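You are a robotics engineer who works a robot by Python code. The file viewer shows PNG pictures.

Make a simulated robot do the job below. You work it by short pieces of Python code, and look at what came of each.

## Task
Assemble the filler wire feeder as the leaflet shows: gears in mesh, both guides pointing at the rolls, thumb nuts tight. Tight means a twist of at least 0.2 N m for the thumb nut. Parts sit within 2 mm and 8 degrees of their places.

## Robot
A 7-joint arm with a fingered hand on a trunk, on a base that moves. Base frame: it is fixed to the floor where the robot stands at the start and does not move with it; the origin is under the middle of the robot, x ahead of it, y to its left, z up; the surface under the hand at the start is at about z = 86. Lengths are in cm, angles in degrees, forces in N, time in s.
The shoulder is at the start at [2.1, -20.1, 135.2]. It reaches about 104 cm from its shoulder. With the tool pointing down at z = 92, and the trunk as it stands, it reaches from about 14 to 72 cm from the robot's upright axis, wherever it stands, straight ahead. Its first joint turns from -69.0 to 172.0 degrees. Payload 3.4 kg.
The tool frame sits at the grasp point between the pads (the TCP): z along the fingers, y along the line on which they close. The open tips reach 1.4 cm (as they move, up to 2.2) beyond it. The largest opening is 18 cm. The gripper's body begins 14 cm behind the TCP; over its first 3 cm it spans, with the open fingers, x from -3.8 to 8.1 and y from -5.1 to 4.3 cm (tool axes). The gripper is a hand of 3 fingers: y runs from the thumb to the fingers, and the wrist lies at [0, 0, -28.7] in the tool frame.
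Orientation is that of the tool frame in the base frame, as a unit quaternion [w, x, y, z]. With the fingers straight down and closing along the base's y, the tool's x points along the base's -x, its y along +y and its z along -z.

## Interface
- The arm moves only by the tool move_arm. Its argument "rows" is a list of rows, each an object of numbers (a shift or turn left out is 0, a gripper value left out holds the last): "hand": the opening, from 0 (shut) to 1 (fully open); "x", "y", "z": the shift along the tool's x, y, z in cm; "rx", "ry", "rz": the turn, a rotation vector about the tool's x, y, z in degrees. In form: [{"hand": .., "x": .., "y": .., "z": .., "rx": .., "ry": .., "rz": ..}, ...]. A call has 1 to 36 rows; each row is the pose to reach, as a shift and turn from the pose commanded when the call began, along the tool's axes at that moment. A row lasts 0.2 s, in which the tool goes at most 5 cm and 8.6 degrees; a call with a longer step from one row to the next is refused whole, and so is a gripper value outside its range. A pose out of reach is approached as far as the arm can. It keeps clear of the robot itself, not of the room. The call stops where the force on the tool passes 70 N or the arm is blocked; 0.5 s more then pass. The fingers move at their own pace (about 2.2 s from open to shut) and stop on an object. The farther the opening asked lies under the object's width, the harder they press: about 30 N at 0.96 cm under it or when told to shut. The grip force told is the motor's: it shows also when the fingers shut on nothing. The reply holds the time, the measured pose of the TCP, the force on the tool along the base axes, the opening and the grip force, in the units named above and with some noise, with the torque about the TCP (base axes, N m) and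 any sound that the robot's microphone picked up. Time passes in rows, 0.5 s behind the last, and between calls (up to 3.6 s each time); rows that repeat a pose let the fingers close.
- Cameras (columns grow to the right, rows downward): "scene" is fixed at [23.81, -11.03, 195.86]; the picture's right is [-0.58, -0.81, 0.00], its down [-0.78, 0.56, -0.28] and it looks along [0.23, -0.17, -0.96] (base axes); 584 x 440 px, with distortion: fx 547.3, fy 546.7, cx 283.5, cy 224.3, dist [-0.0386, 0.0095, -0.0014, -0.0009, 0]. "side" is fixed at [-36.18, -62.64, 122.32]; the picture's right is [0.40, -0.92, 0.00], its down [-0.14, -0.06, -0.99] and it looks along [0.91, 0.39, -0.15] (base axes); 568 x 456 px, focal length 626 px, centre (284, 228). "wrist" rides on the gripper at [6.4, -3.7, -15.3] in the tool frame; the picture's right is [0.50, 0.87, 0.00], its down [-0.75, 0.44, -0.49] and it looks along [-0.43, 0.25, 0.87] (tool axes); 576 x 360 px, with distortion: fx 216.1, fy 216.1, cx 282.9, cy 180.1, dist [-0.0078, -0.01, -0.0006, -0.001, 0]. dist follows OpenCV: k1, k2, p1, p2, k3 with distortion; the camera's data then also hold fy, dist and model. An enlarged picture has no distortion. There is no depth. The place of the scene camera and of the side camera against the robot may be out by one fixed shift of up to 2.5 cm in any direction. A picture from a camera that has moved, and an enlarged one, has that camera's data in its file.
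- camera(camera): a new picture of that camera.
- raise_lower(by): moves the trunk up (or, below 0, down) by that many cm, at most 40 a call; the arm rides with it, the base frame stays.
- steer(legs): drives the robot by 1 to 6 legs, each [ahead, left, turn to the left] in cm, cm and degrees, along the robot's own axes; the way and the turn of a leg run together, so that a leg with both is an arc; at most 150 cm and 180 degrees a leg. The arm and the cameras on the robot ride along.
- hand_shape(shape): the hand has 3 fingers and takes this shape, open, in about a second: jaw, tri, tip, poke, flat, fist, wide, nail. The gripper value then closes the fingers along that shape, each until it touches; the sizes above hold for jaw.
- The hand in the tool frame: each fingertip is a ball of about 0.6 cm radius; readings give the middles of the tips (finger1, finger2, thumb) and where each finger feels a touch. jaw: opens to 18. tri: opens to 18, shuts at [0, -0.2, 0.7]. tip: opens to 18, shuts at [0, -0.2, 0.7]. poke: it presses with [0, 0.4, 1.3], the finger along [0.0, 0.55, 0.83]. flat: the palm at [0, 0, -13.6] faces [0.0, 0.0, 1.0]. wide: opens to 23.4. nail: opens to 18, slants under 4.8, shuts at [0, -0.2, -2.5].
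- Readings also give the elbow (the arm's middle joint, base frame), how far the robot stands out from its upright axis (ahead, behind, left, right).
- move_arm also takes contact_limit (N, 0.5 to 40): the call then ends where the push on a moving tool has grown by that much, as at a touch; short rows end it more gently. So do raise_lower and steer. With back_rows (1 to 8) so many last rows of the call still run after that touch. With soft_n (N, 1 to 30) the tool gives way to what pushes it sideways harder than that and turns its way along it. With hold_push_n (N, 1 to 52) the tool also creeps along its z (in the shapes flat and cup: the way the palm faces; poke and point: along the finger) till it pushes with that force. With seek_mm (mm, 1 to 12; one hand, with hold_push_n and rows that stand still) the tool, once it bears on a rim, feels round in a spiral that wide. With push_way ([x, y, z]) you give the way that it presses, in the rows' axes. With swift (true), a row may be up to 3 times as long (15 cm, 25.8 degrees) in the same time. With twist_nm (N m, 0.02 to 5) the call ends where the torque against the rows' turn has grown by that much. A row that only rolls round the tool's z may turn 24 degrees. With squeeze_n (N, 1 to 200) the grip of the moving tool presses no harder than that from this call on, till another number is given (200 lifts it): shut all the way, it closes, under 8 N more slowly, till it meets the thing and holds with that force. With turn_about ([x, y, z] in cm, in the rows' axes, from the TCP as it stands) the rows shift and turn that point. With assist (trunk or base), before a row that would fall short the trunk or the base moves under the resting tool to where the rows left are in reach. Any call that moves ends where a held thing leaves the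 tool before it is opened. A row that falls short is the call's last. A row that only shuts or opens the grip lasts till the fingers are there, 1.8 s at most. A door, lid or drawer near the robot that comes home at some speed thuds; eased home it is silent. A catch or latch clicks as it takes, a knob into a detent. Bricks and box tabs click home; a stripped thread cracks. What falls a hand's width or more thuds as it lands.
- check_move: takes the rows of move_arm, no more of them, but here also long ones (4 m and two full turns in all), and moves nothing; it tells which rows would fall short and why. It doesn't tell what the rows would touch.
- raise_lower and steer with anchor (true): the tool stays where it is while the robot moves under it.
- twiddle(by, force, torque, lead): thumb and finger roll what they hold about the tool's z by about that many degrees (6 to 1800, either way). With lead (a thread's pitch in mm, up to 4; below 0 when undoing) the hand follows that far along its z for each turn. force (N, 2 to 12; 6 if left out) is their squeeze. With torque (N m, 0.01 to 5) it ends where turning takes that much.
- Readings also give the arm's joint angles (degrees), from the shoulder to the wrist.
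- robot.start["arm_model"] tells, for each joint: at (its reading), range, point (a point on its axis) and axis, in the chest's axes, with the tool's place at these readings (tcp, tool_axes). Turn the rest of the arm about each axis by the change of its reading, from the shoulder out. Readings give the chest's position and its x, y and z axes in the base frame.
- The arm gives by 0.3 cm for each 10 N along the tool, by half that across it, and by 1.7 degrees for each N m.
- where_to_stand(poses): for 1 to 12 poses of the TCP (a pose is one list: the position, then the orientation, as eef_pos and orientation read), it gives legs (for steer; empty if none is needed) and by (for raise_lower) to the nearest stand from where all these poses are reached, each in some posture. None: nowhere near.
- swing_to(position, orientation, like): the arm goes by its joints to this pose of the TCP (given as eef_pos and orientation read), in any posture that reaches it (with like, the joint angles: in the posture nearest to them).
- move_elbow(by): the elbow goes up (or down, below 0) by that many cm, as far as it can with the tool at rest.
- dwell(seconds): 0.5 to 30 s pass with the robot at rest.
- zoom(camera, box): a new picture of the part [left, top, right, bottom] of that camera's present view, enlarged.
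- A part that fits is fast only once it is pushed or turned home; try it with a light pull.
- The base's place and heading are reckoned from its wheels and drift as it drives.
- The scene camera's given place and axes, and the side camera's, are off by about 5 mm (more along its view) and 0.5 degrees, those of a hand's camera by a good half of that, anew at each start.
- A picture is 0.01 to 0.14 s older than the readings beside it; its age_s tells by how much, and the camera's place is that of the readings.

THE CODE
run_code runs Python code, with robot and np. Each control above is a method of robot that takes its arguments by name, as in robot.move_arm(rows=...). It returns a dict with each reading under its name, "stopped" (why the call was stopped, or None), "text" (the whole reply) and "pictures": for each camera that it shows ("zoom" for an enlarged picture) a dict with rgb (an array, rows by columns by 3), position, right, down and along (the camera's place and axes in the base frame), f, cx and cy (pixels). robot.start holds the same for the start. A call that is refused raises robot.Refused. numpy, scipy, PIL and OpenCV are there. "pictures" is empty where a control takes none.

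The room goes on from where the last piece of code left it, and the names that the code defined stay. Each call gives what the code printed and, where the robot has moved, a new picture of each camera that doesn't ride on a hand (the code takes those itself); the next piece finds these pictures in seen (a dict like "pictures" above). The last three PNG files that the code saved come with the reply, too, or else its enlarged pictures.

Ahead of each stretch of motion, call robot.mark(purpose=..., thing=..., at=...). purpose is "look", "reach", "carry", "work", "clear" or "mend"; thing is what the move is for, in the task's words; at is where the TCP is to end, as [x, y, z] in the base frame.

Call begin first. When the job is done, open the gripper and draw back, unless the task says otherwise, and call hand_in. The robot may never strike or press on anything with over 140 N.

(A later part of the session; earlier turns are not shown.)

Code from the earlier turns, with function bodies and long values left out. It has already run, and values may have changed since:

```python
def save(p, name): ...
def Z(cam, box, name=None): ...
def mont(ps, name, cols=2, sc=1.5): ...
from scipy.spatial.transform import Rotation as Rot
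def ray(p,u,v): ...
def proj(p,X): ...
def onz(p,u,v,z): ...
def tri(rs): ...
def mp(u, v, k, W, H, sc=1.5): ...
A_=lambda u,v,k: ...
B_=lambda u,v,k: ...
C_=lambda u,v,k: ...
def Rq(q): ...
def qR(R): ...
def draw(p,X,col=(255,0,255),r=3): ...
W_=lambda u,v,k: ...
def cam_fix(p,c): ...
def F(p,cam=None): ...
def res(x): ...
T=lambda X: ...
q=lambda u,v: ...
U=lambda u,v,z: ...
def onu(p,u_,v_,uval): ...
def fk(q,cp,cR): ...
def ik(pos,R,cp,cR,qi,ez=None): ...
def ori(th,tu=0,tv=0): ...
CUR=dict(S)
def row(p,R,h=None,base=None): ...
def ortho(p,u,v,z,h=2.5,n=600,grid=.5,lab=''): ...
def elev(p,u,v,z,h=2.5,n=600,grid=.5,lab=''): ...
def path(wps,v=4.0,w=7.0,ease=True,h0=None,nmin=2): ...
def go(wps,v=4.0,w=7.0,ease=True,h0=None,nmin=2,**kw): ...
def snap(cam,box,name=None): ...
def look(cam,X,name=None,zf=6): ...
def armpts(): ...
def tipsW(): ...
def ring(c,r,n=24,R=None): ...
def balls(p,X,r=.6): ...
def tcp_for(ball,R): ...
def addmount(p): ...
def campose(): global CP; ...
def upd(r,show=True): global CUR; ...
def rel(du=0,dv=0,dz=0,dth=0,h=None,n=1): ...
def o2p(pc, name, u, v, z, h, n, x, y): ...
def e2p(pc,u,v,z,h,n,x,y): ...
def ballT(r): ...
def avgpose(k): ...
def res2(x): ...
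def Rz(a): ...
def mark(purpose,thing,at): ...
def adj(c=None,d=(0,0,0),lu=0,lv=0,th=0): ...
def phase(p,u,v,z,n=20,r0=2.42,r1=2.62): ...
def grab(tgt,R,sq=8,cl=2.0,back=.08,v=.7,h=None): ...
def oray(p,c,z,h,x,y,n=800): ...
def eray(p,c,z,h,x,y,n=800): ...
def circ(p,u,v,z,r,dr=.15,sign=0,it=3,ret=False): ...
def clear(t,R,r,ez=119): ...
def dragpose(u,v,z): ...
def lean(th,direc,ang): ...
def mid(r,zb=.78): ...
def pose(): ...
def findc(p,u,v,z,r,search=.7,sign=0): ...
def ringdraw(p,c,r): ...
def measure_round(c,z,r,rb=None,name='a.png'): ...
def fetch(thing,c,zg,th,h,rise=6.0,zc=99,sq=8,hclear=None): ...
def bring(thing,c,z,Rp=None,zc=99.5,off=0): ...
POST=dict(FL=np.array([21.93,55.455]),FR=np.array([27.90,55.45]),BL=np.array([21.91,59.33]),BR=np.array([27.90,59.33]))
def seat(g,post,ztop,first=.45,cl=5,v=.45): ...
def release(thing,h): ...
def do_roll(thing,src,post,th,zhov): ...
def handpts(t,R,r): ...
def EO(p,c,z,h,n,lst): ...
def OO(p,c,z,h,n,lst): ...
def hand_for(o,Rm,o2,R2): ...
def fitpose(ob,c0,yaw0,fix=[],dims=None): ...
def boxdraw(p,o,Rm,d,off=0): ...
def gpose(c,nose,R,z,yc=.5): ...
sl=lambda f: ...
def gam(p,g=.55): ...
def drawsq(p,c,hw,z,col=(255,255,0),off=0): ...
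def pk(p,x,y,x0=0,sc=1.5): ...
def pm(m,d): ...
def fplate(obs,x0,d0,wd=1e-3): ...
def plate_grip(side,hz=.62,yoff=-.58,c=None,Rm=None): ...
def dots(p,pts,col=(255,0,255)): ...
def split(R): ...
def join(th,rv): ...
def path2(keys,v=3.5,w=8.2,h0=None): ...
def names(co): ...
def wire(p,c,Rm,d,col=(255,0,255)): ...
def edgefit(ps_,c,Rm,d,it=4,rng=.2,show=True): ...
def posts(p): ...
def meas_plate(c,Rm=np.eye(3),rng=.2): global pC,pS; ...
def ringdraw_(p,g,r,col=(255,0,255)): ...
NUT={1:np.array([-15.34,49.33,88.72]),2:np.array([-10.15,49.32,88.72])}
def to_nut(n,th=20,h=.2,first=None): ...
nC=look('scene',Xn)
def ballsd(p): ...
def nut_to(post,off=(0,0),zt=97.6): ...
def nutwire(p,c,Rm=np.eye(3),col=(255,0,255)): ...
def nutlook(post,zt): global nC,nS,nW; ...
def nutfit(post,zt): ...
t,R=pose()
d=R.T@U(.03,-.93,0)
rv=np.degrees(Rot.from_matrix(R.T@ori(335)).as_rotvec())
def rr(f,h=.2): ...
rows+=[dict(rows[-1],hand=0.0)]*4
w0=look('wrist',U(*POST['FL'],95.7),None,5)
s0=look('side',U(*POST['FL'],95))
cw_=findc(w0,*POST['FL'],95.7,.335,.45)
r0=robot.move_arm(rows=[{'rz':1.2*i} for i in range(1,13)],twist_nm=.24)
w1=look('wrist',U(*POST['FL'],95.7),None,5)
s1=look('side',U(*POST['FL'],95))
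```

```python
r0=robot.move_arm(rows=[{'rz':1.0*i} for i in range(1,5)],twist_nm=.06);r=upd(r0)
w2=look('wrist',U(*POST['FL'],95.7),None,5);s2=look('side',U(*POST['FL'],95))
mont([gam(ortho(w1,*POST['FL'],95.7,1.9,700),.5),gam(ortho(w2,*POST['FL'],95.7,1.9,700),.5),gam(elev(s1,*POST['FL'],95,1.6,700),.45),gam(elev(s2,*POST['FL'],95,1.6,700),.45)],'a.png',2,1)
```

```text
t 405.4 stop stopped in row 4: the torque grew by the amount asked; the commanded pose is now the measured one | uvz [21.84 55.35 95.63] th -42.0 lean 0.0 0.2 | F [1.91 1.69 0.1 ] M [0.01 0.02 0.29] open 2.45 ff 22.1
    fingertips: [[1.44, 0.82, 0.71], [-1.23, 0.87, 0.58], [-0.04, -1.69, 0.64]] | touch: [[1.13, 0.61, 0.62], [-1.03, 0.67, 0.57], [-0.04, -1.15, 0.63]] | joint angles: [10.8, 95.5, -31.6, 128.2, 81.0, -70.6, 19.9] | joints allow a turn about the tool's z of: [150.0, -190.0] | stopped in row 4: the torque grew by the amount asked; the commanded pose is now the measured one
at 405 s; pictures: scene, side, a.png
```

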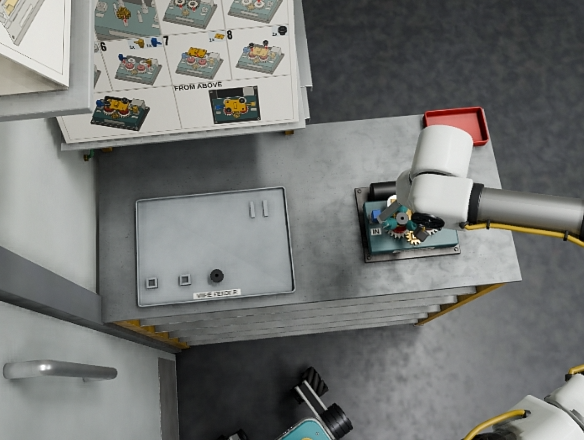

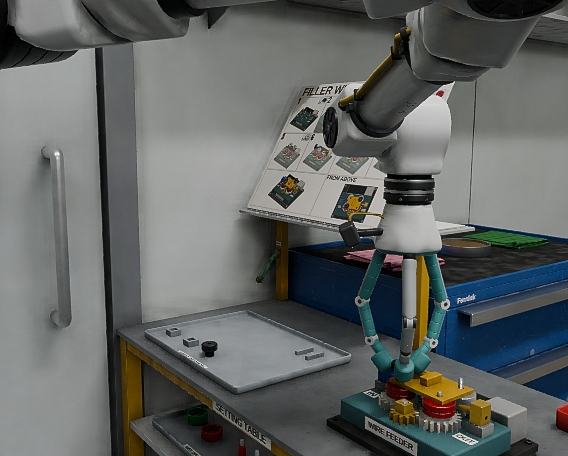

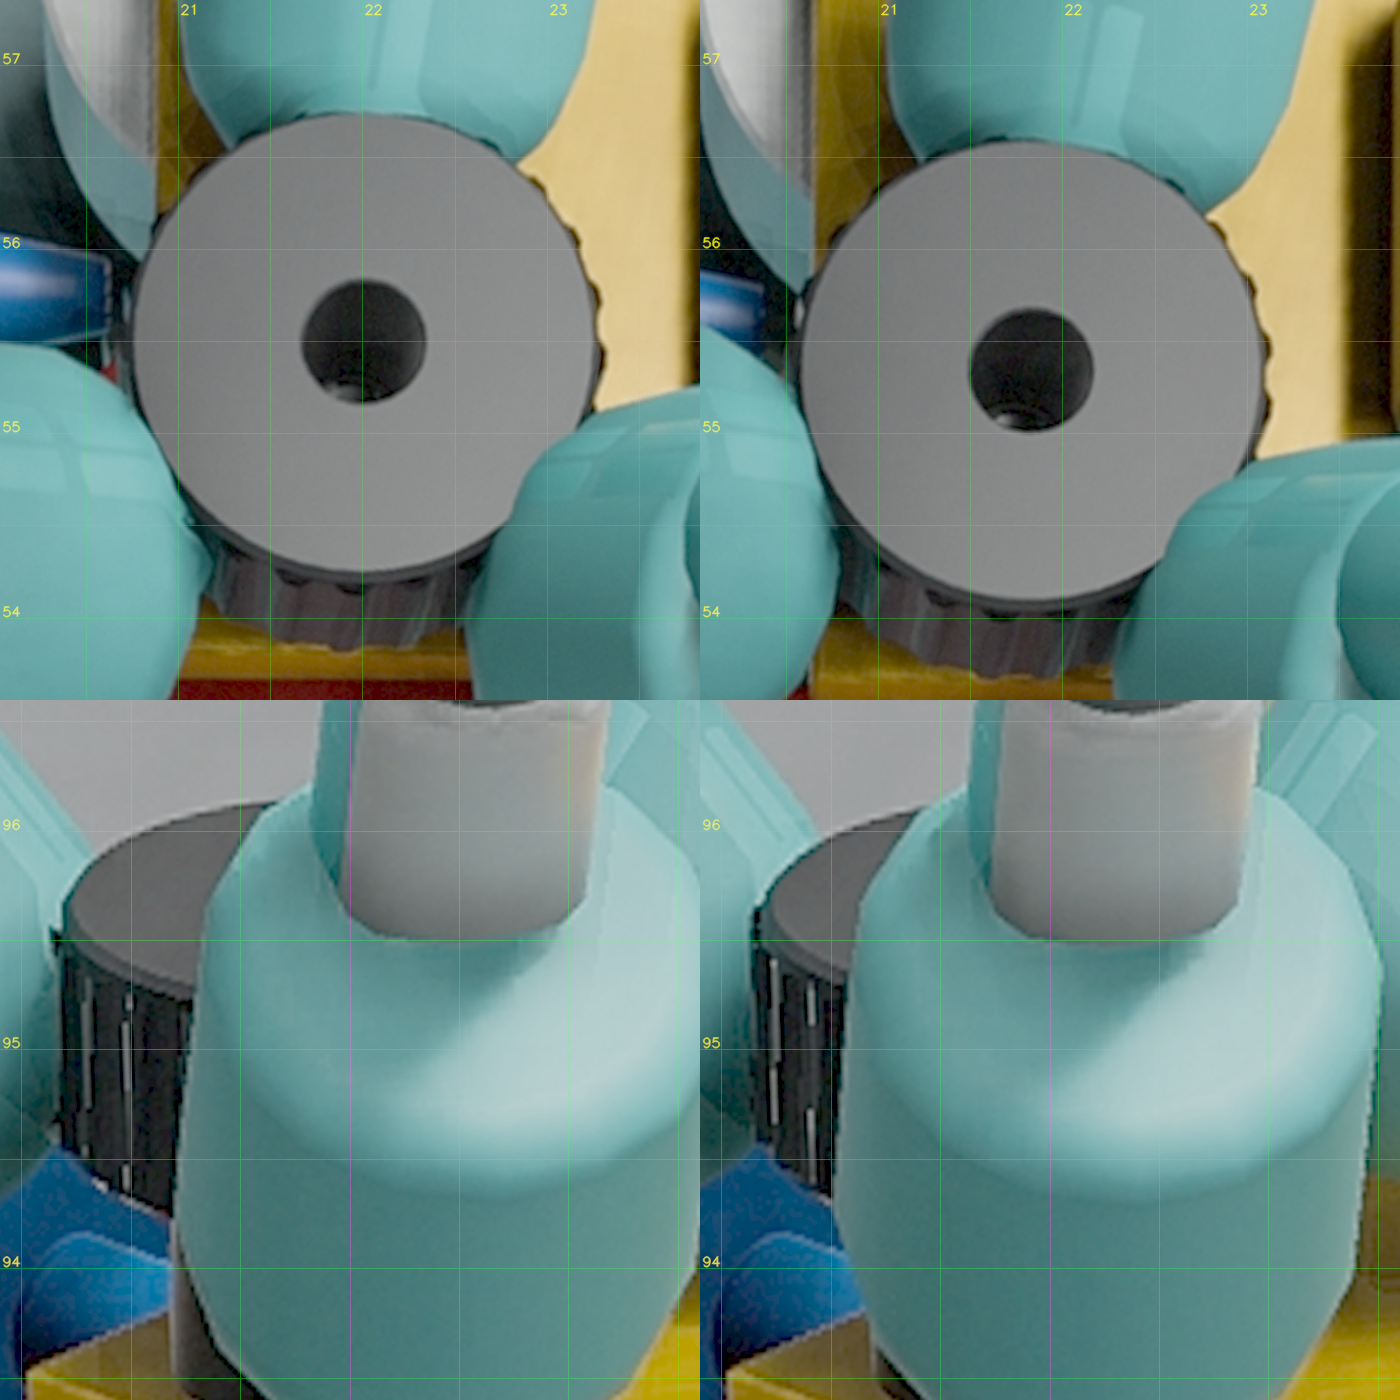

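```python
t,R=pose();mark('clear','thumb nut',t+U(0,0,4))
r=upd(robot.move_arm(rows=[{'rz':-7},{'rz':-7,'hand':.2}],squeeze_n=8))
t,R=pose();th0,rv0=split(R);th0%=360;c0=T(t);z0=np.zeros(3);g=np.array([NUT[1][0],NUT[1][1],88.88]);m=(c0+g)/2;m[2]=99.3
keys=[(c0,th0,rv0,.2),(c0+[0,0,2.0],th0,rv0,.2),(c0+[-3,-.6,3.7],th0+8,rv0*.5,.2),(m,(th0+400)/2,z0,.2),(g+[2.5,.4,6.3],396,z0,.2),(g+[0,0,3.0],400,z0,.2),(g+[0,0,1.7],400,z0,.2)]
rows,_=path2(keys,v=3.6)
print(len(rows),robot.check_move(rows=rows)['text'],clear(U(*g),ori(40),2.4))
```

```text
t 407.0 stop None | uvz [22.   55.34 95.57] th -35.4 lean -0.0 0.3 | F [ 0.36 -0.02 -0.5 ] M [ 0.04 -0.    0.03] open 3.55 ff 0.0
    fingertips: [[2.1, 1.23, 0.72], [-2.1, 1.18, 0.66], [-0.02, -2.34, 0.69]] | joint angles: [10.8, 95.8, -31.6, 128.0, 81.4, -70.3, 13.1] | joints allow a turn about the tool's z of: [160.0, -180.0]
15 every row is in reach
fingertips at the last pose, as now bent (base frame): [[48.1, -10.7, 89.8], [52.2, -10.0, 89.8], [50.8, -13.9, 89.9]] (array([ 59.,  39., -79., 112.,  64., -90., -29.]), np.float64(0.0), {'wall': (18.2, 'f2'), 'ledge': (17.4, 'body'), 'frame': (17.5, 'f2'), 'leaflet': (18.8, 'body')})
at 407 s; pictures: scene, side
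```

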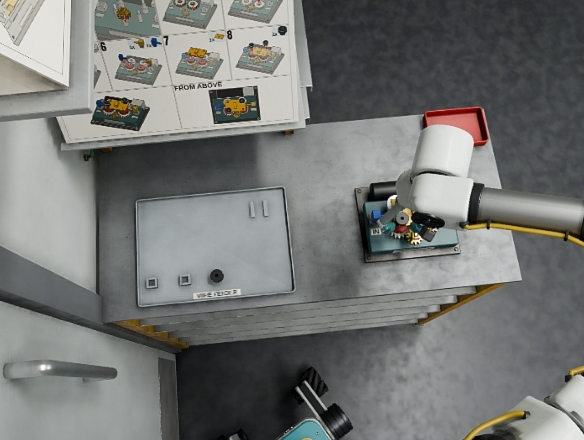

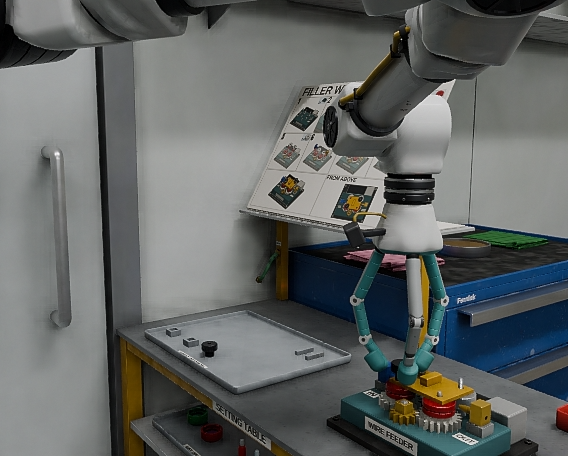

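```python
g=np.array([NUT[1][0]-.05,NUT[1][1]-.05,88.85])
keys=[(c0,th0,rv0,.2),(c0+[0,0,2.0],th0,rv0,.2),(c0+[-3,-.6,3.7],th0+8,rv0*.5,.2),(m,(th0+400)/2,z0,.2),(g+[2.5,.4,6.8],396,z0,.2),(g+[0,0,3.4],400,z0,.2),(g,400,z0,.2)]
rows,ps_=path2(keys,v=3.4)
rows=rows[:-1]+[{k:round((rows[-2][k]*.3+rows[-1][k]*.7),3) for k in rows[-1]},rows[-1]]
mark('reach','thumb nut',U(*g))
r=upd(robot.move_arm(rows=rows))
Xn=U(NUT[1][0],NUT[1][1],88.7);nS=look('side',Xn);nW=look('wrist',Xn,None,4)
cw_=findc(nW,NUT[1][0],NUT[1][1],88.7,.335,.45);print(cw_,'nut - tcp',cw_[:2]-T(pose()[0])[:2])
mont([ballsd(ringdraw_(p,np.r_[NUT[1][:2],88.7],1.3)) for p in (nS,nW)],'a.png',2,1.4)
```

```text
t 411.1 stop None | uvz [-15.32  49.3   88.82] th 39.8 lean -0.3 -0.1 | F [ 0.03 -0.45  0.3 ] M [-0.04 -0.03  0.01] open 3.59 ff 0.0
    fingertips: [[2.1, 1.23, 0.72], [-2.1, 1.18, 0.66], [-0.02, -2.34, 0.69]] | joint angles: [52.2, 36.8, -70.5, 112.6, 60.4, -96.8, -30.7] | joints allow a turn about the tool's z of: [220.0, -150.0]
[-15.35  49.25   0.33   1.  ] nut - tcp [-0.03 -0.06]
at 411 s; pictures: scene, side, a.png
```

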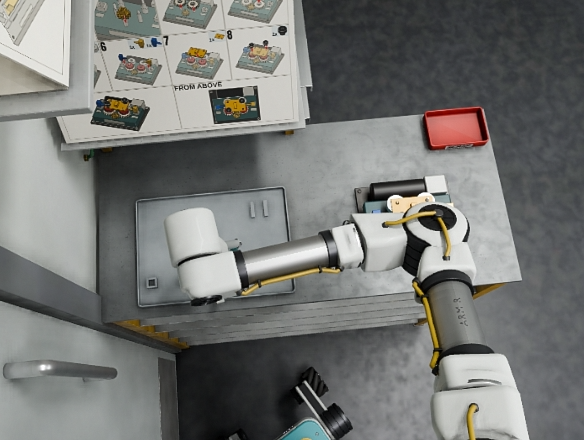

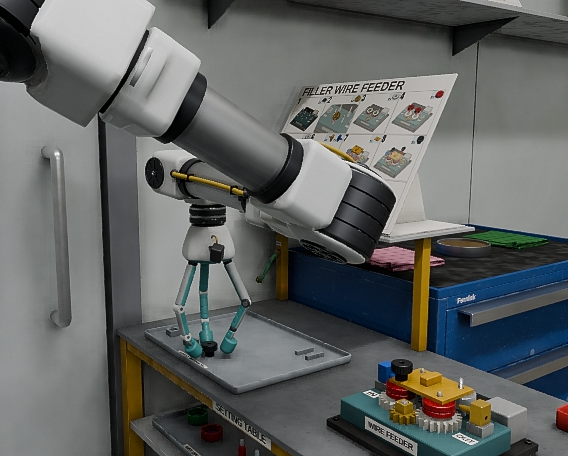

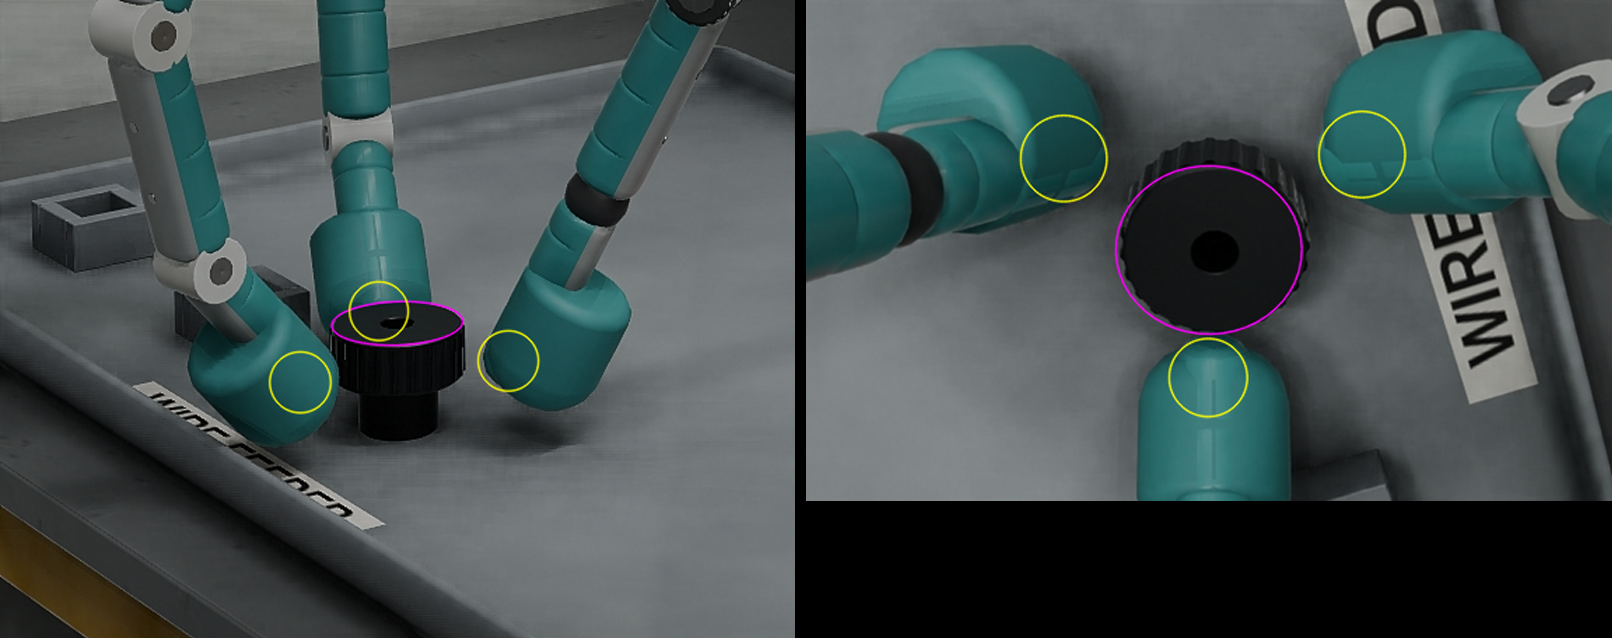

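```python
r=upd(robot.move_arm(rows=[{'hand':0.0}],squeeze_n=8))
t,R=pose();th0,rv0=split(R);c0=T(t);g=np.r_[POST['BR'],97.5];m=(c0+g)/2;m[2]=99.4;thE=128
keys=[(c0,th0,rv0,0),(c0+[0,0,1.8],th0,rv0,0),(c0+[2.2,.4,6.5],th0+10,rv0,0),(m,(th0+thE)/2,z0,0),(g+[-3,-.6,1.5],thE-4,z0,0),(g,thE,z0,0)]
rows,ps_=path2(keys,v=3.3)
for r_ in rows: r_.pop('hand')
print(len(rows),robot.check_move(rows=rows)['text'])
print([np.round(T(p),1).tolist() for p,_,_ in ps_])
cp=np.array(CUR['chest position']);cR=np.array(CUR['chest axes']).T
print(ik(U(*g),ori(thE),cp,cR,np.array([38,95,-55,128,82,-75,-150.]),135))
```

```text
t 412.4 stop None | uvz [-15.32  49.31  88.83] th 39.7 lean -0.3 -0.1 | F [ 0.09  0.05 -0.5 ] M [-0.02  0.03 -0.02] open 2.3 ff 7.4
    mean force: [0.27, 0.19, 0.14] | fingertips: [[1.53, 0.9, 0.72], [-1.49, 0.92, 0.75], [0.02, -1.61, 0.62]] | touch: [[1.04, 0.7, 0.74], [-1.15, 0.72, 0.7], [0.0, -1.12, 0.74]] | joint angles: [52.2, 36.8, -70.5, 112.6, 60.4, -96.9, -30.7] | joints allow a turn about the tool's z of: [220.0, -150.0]
17 every row is in reach
fingertips at the last pose, as now bent (base frame): [[36.8, -55.6, 96.7], [36.4, -52.6, 96.7], [39.0, -53.7, 96.8]]
[[-15.3, 49.3, 90.3], [-14.7, 49.4, 93.0], [-12.8, 49.8, 95.5], [-9.9, 50.4, 96.9], [-6.8, 51.1, 97.8], [-3.7, 51.9, 98.5], [-0.6, 52.7, 98.9], [2.6, 53.4, 99.3], [5.8, 54.2, 99.4], [9.0, 55.0, 99.4], [12.2, 55.8, 99.4], [15.4, 56.5, 99.3], [18.6, 57.3, 99.3], [21.8, 58.1, 99.1], [25.0, 58.8, 99.0], [27.1, 59.2, 98.0], [27.9, 59.3, 97.5]]
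(array([  68.64,   95.81,  -83.58,  118.05,   84.8 ,  -75.54, -164.82]), np.float64(0.0004602648928478502))
at 412 s; pictures: scene, side
```

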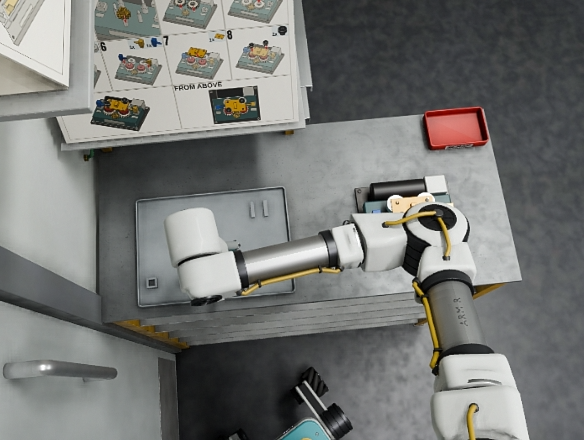

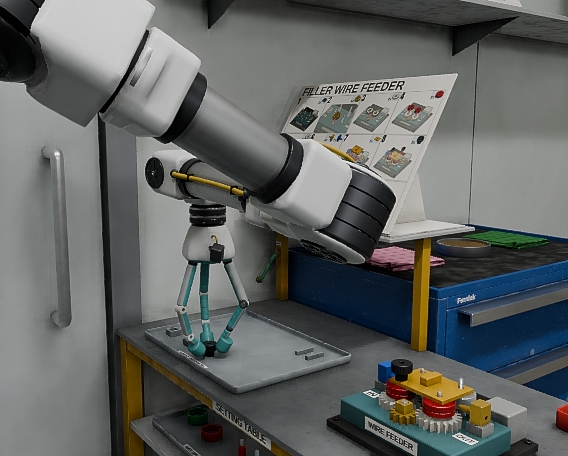

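```python
mark('carry','thumb nut',U(*g)-[0,0,1.3])
r=upd(robot.move_arm(rows=rows))
zt=T(pose()[0])[2]-.13
nutlook('BR',zt);gN=nutfit('BR',zt)
mont([gam(elev(nutwire(nS,gN),*POST['BR'],95.7,2.2,800),.55),gam(ortho(nutwire(nC,gN),*POST['BR'],zt,2.2,800),.55)],'b.png',2,1)
```

```text
t 416.5 stop None | uvz [27.85 59.42 97.48] th 128.2 lean 0.1 -0.2 | F [-1.13 -1.24 -1.  ] M [-0.02  0.02  0.04] open 2.3 ff 7.9
    fingertips: [[1.45, 0.93, 0.67], [-1.49, 0.92, 0.75], [0.02, -1.61, 0.62]] | touch: [[1.09, 0.69, 0.7], [-1.13, 0.61, 0.68], [-0.05, -1.24, 0.64]] | joint angles: [46.4, 96.2, -62.8, 119.6, 85.0, -73.5, -162.7] | joints allow a turn about the tool's z of: [330.0, 0.0]
scene [27.89 59.46  0.34  1.  ] side [27.8  59.52  0.33  0.89] wrist [27.98 59.34  0.34  1.  ] 
-> top [27.87 59.44 97.39] [0.01, 0.01] off post [-0.03  0.11] off tcp [ 0.01  0.02 -0.09]
at 417 s; pictures: scene, side, a.png, b.png
```

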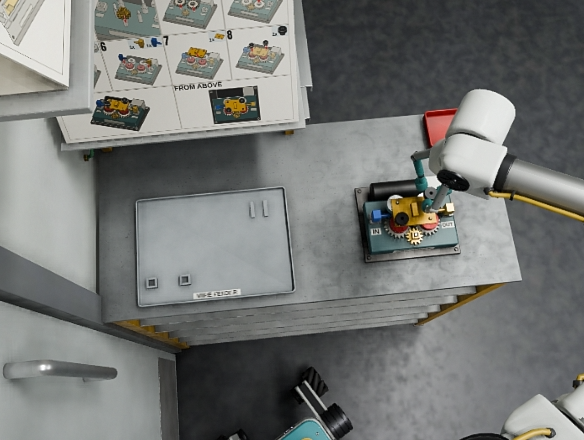

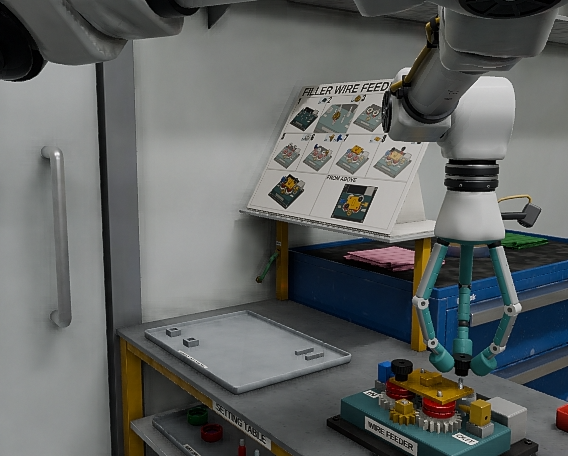

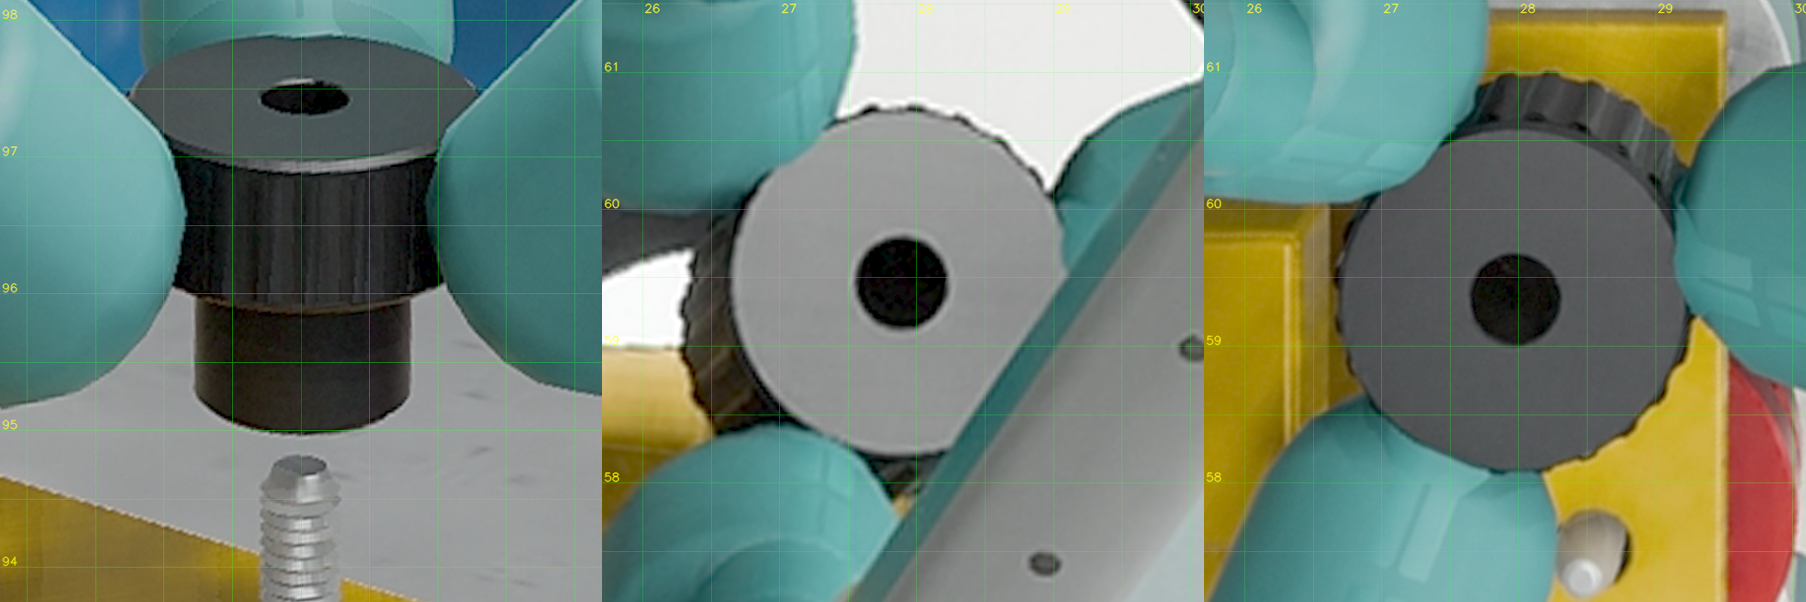

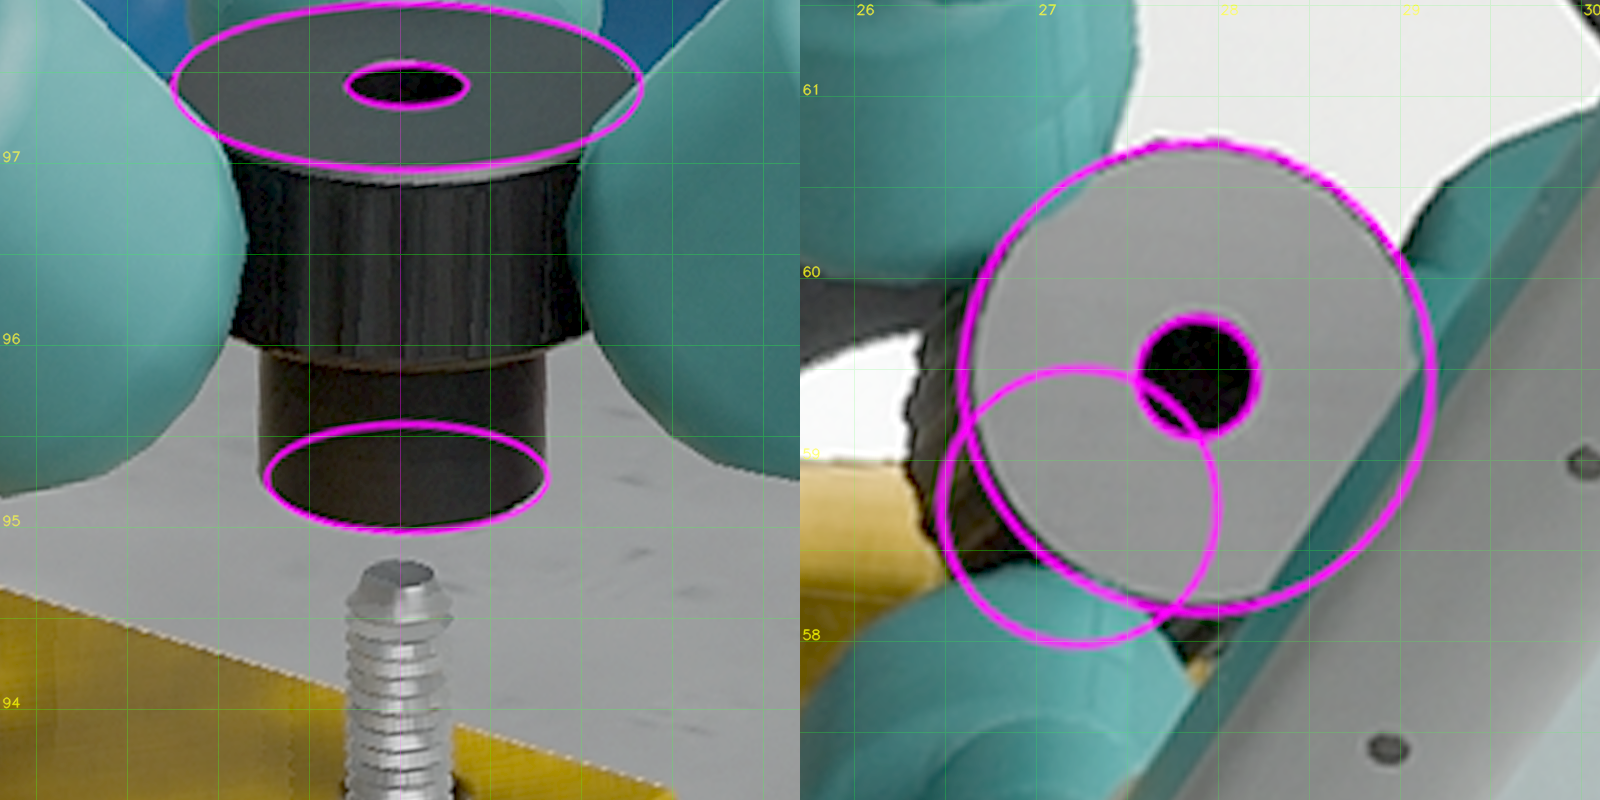

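```python
t,R=pose();d=U(.04,-.10,0)
r=go([(t+d+U(0,0,-.25),R),(t+d+U(0,0,-1.55),R)],v=.16,w=2,contact_limit=2.5)
zt=gN[2]+(pose()[0]-t)[2];print(zt)
nutlook('BR',zt);gN2=nutfit('BR',zt)
```

```text
t 419.3 stop stopped in row 12: the force on the tool changed by as much as was asked; the commanded pose now lies on the row's line, as far along as the tool got | uvz [27.91 59.34 96.18] th 128.2 lean 0.0 -0.1 | F [ 1.6  -1.96  0.5 ] M [-0.   -0.01  0.  ] open 2.25 ff 7.8
    fingertips: [[1.45, 0.93, 0.67], [-1.5, 0.73, 0.63], [0.02, -1.57, 0.65]] | touch: [[1.12, 0.72, 0.68], [-1.22, 0.61, 0.73], [-0.03, -1.14, 0.74]] | joint angles: [45.4, 95.6, -63.6, 119.1, 84.0, -72.2, -162.5] | joints allow a turn about the tool's z of: [330.0, 0.0] | stopped in row 12: the force on the tool changed by as much as was asked; the commanded pose now lies on the row's line, as far along as the tool got
96.08974873600545
scene [27.92 59.35  0.34  1.  ] side [27.87 59.36  0.32  0.73] wrist [28.   59.2   0.34  0.99] 
-> top [27.9  59.33 96.11] [0.01, 0.01] off post [0. 0.] off tcp [-0.   -0.01 -0.06]
at 419 s; pictures: scene, side, a.png
```

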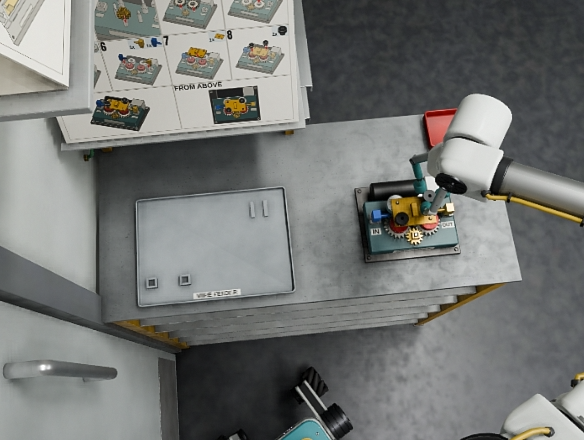

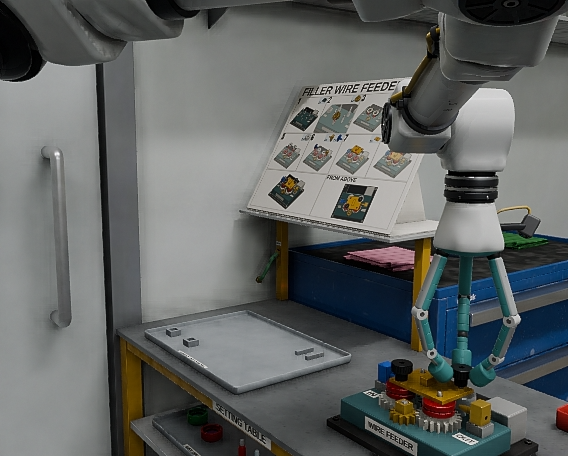

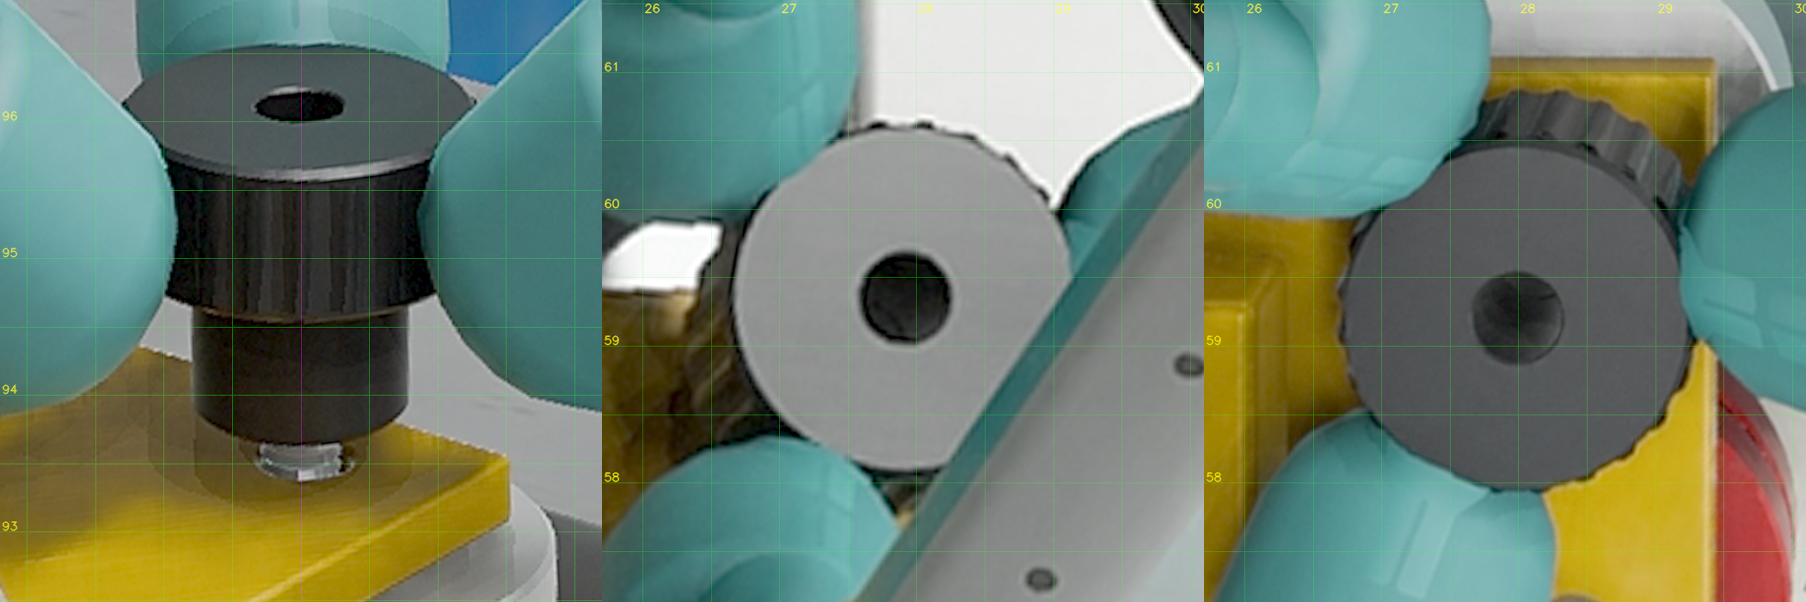

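```python
def roll_rows(ang,shift=(0,0,0),step=22.5,hand=None):
    n=int(np.ceil((abs(ang)-8-16-14-6)/step));inc=np.r_[8,16,np.full(n,(abs(ang)-44)/n),14,6]
    rows=[dict(x=round(float(shift[0]),3),y=round(float(shift[1]),3),z=round(float(shift[2]),3),rz=round(float(np.sign(ang)*a),2)) for a in np.cumsum(inc)]
    return rows
t,R=pose();mark('work','thumb nut',t-[0,0,.4])
rows=roll_rows(320,R.T@U(.02,-.03,-.06));print(len(rows))
r=upd(robot.move_arm(rows=rows,twist_nm=.12))
nutlook('BR',96.02);gN3=nutfit('BR',96.02)
```

```text
17
t 423.2 stop None | uvz [27.83 59.31 96.13] th 168.1 lean 0.3 0.1 | F [ 2.02 -2.87 -1.1 ] M [-0.03 -0.02  0.03] open 2.25 ff 8.0
    fingertips: [[1.35, 0.87, 0.64], [-1.46, 0.86, 0.72], [0.04, -1.51, 0.74]] | touch: [[1.08, 0.76, 0.54], [-1.13, 0.68, 0.73], [0.06, -1.1, 0.68]] | joint angles: [40.3, 96.1, -58.6, 119.2, 84.9, -71.7, 157.4] | joints allow a turn about the tool's z of: [10.0, -320.0]
scene [27.91 59.33  0.34  1.  ] side [27.92 59.35  0.3   0.61] wrist [28.04 59.26  0.34  1.  ] 
-> top [27.92 59.34 96.02] [0.01, 0.01] off post [0.02 0.01] off tcp [ 0.09  0.03 -0.11]
at 423 s; pictures: scene, side, a.png
```

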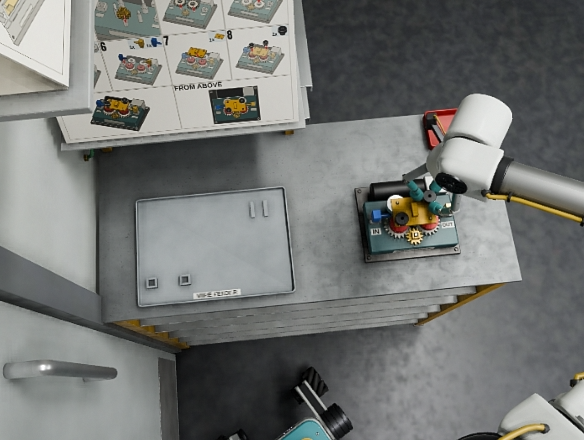

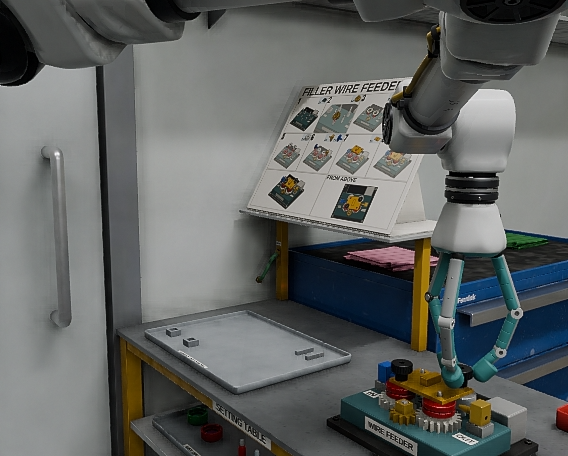

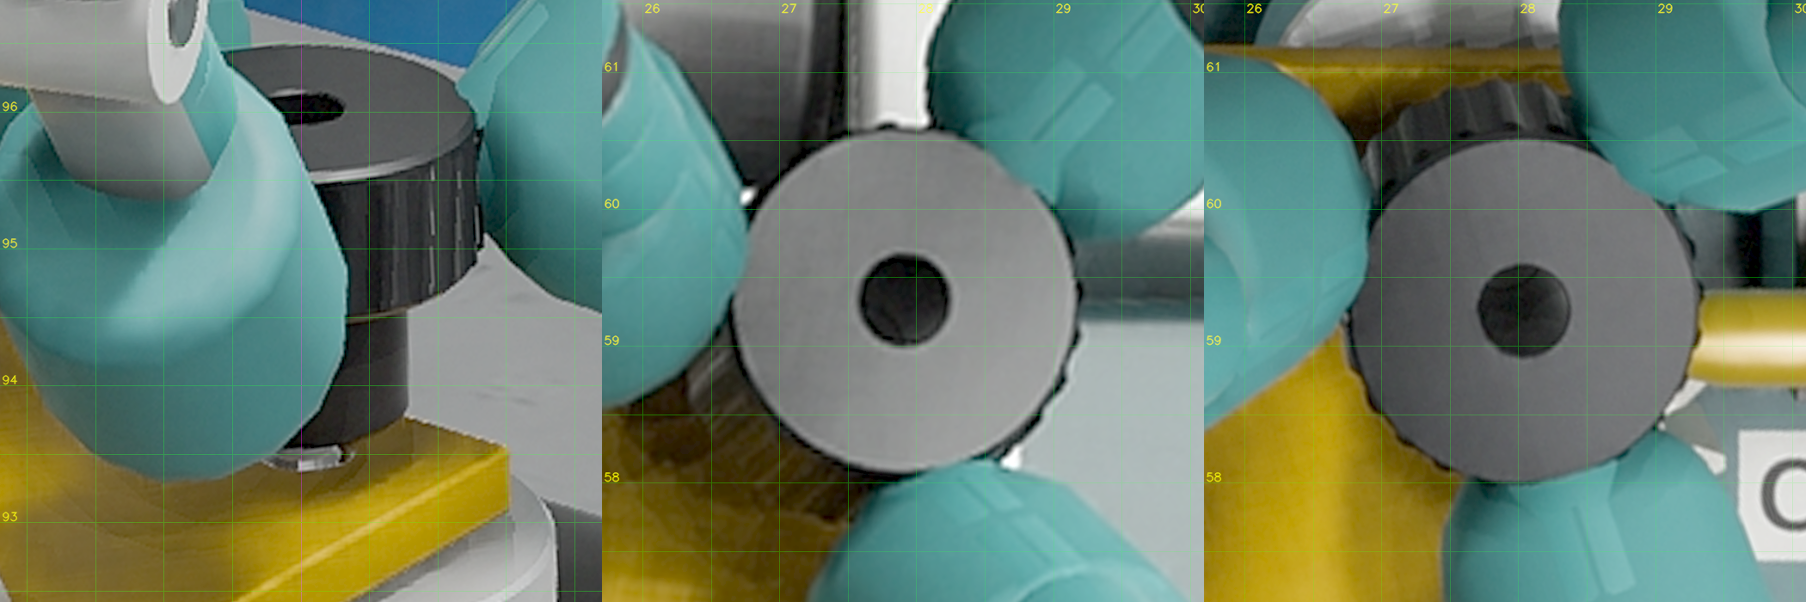

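```python
def regrip(ang,dz,duv=(0,0),sq=8,h=.17):
    t,R=pose();rows=[{'hand':h}]+roll_rows(-ang,R.T@U(duv[0],duv[1],dz));rows+=[dict(rows[-1],hand=0.0)]
    return upd(robot.move_arm(rows=rows,squeeze_n=sq))
def stroke(ang,dz=-.06,tw=.12):
    t,R=pose();return upd(robot.move_arm(rows=roll_rows(ang,R.T@U(0,0,dz)),twist_nm=tw))
r=regrip(320,-.03,(.06,-.03))
r=stroke(320)
nutlook('BR',95.93);gN3=nutfit('BR',95.93)
```

```text
t 428.9 stop None | uvz [27.95 59.29 95.9 ] th 128.1 lean 0.2 0.1 | F [0.43 0.25 0.3 ] M [ 0.01 -0.06  0.  ] open 2.44 ff 5.8
    fingertips: [[1.46, 0.8, 0.71], [-1.46, 0.86, 0.72], [0.03, -1.77, 0.59]] | touch: [[1.08, 0.71, 0.71], [-1.13, 0.62, 0.72], [0.04, -1.25, 0.58]] | joint angles: [37.1, 96.9, -55.2, 119.5, 85.5, -71.5, -162.6] | joints allow a turn about the tool's z of: [330.0, 0.0]
t 432.8 stop None | uvz [27.97 59.33 95.92] th 168.2 lean 0.4 0.3 | F [ 1.17 -0.82  0.7 ] M [ 0.01 -0.01  0.02] open 2.43 ff 6.1
    fingertips: [[1.33, 0.74, 0.75], [-1.46, 0.86, 0.72], [0.03, -1.77, 0.59]] | touch: [[1.11, 0.55, 0.63], [-1.1, 0.74, 0.75], [-0.09, -1.35, 0.58]] | joint angles: [35.4, 97.0, -53.4, 119.3, 86.1, -71.5, 157.0] | joints allow a turn about the tool's z of: [10.0, -320.0]
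scene [27.91 59.33  0.34  1.  ] side [27.52 59.07  0.32  0.34] wrist [28.   59.25  0.34  1.  ] 
-> top [27.72 59.12 96.06] [0.21, 0.21] off post [-0.18 -0.21] off tcp [-0.25 -0.21  0.14]
at 433 s; pictures: scene, side, a.png
```

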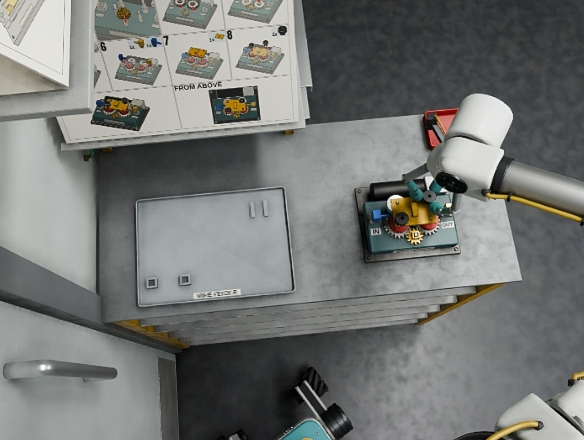

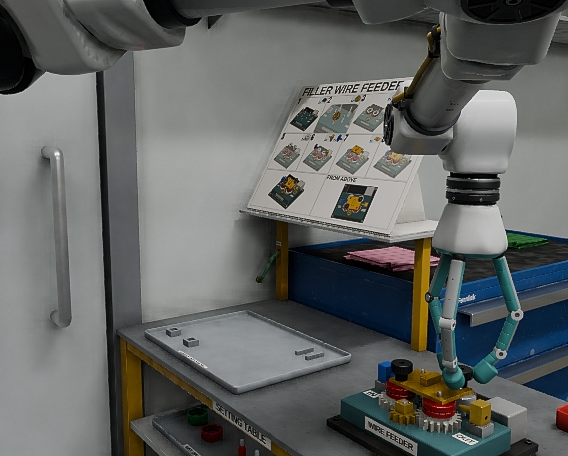

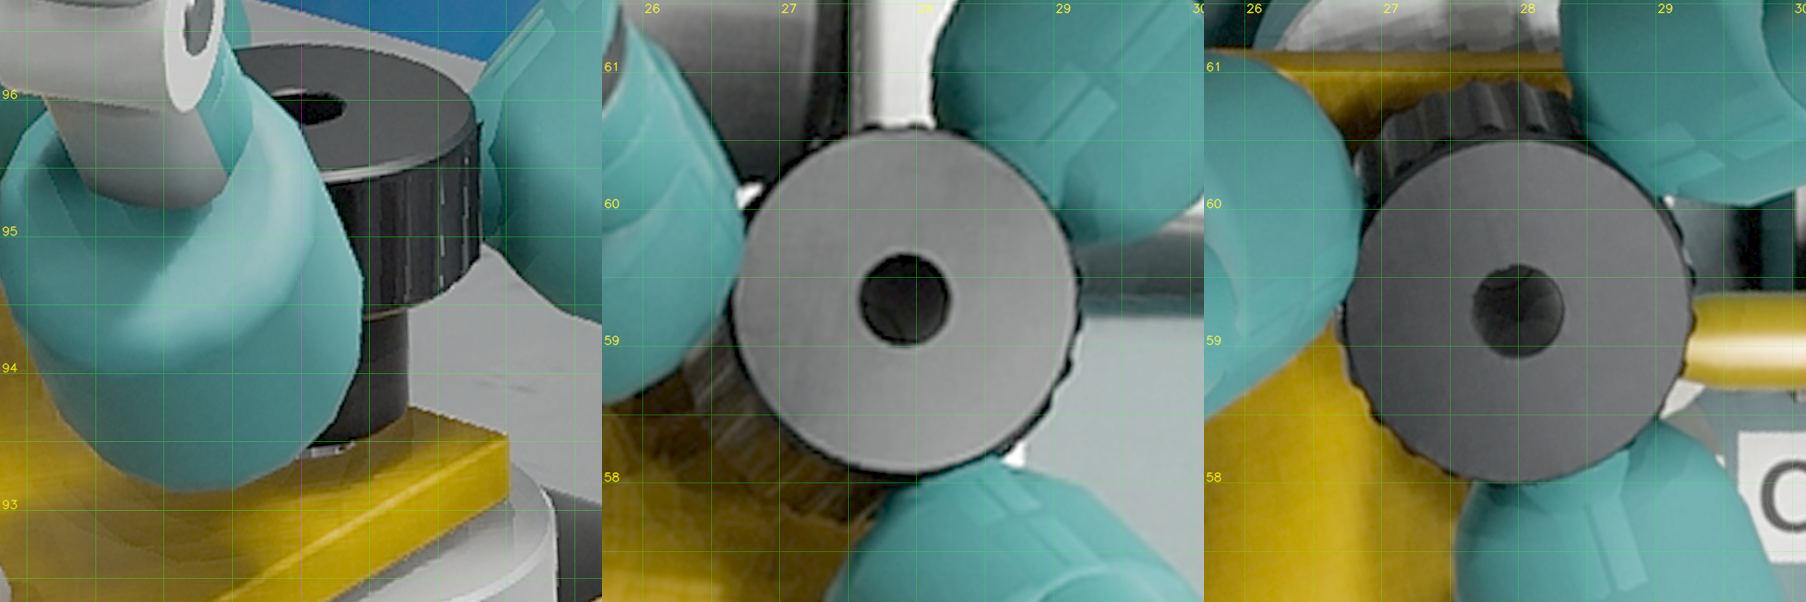

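```python
r=regrip(320,0)
r=stroke(320,0,.10)
if r['stopped'] is None:
    r=regrip(320,0)
    r=stroke(320,0,.10)
nutlook('BR',95.75);gN3=nutfit('BR',95.75)
```

```text
t 438.2 stop None | uvz [27.89 59.35 95.92] th 128.4 lean 0.4 -0.0 | F [ 1.96 -0.59  0.9 ] M [-0.01 -0.01  0.03] open 2.25 ff 8.4
    fingertips: [[1.33, 0.74, 0.75], [-1.46, 0.86, 0.72], [0.0, -1.58, 0.59]] | touch: [[1.08, 0.67, 0.66], [-1.08, 0.67, 0.72], [0.04, -1.17, 0.56]] | joint angles: [36.6, 96.9, -54.8, 119.4, 85.5, -71.2, -163.0] | joints allow a turn about the tool's z of: [330.0, 0.0]
t 442.1 stop None | uvz [27.95 59.36 95.89] th 168.1 lean 0.3 0.3 | F [ 0.78 -1.74 -0.2 ] M [-0.03 -0.04  0.04] open 2.12 ff 7.9
    fingertips: [[1.33, 0.74, 0.75], [-1.48, 0.82, 0.81], [0.08, -1.6, 0.68]] | touch: [[0.98, 0.71, 0.74], [-1.21, 0.62, 0.87], [-0.03, -1.21, 0.72]] | joint angles: [34.5, 97.0, -52.5, 119.2, 86.3, -71.4, 157.0] | joints allow a turn about the tool's z of: [10.0, -320.0]
t 447.8 stop None | uvz [27.99 59.24 95.85] th 128.1 lean 0.1 0.1 | F [ 0.29 -0.3  -0.2 ] M [-0.02  0.03  0.  ] open 2.17 ff 7.7
    fingertips: [[1.33, 0.74, 0.75], [-1.45, 0.89, 0.74], [0.08, -1.6, 0.68]] | touch: [[0.98, 0.67, 0.64], [-1.2, 0.73, 0.76], [-0.01, -1.35, 0.68]] | joint angles: [34.9, 97.1, -53.2, 119.5, 85.8, -71.2, -162.7] | joints allow a turn about the tool's z of: [330.0, 0.0]
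t 452.2 stop None | uvz [27.95 59.35 95.9 ] th 168.2 lean 0.2 0.3 | F [ 2.25 -0.89 -0.4 ] M [ 0.   -0.02  0.04] open 2.15 ff 8.2
    fingertips: [[1.3, 0.9, 0.67], [-1.45, 0.89, 0.74], [0.08, -1.6, 0.68]] | touch: [[0.93, 0.64, 0.75], [-1.27, 0.71, 0.72], [-0.04, -1.21, 0.63]] | joint angles: [36.0, 96.7, -54.2, 119.4, 85.5, -71.5, 157.4] | joints allow a turn about the tool's z of: [10.0, -320.0]
scene [27.92 59.34  0.34  1.  ] side [27.88 59.32  0.34  0.54] wrist [28.06 59.21  0.34  0.92] 
-> top [27.9  59.32 95.76] [0.02, 0.02] off post [-0.   -0.01] off tcp [-0.05 -0.03 -0.14]
at 452 s; pictures: scene, side, a.png
```

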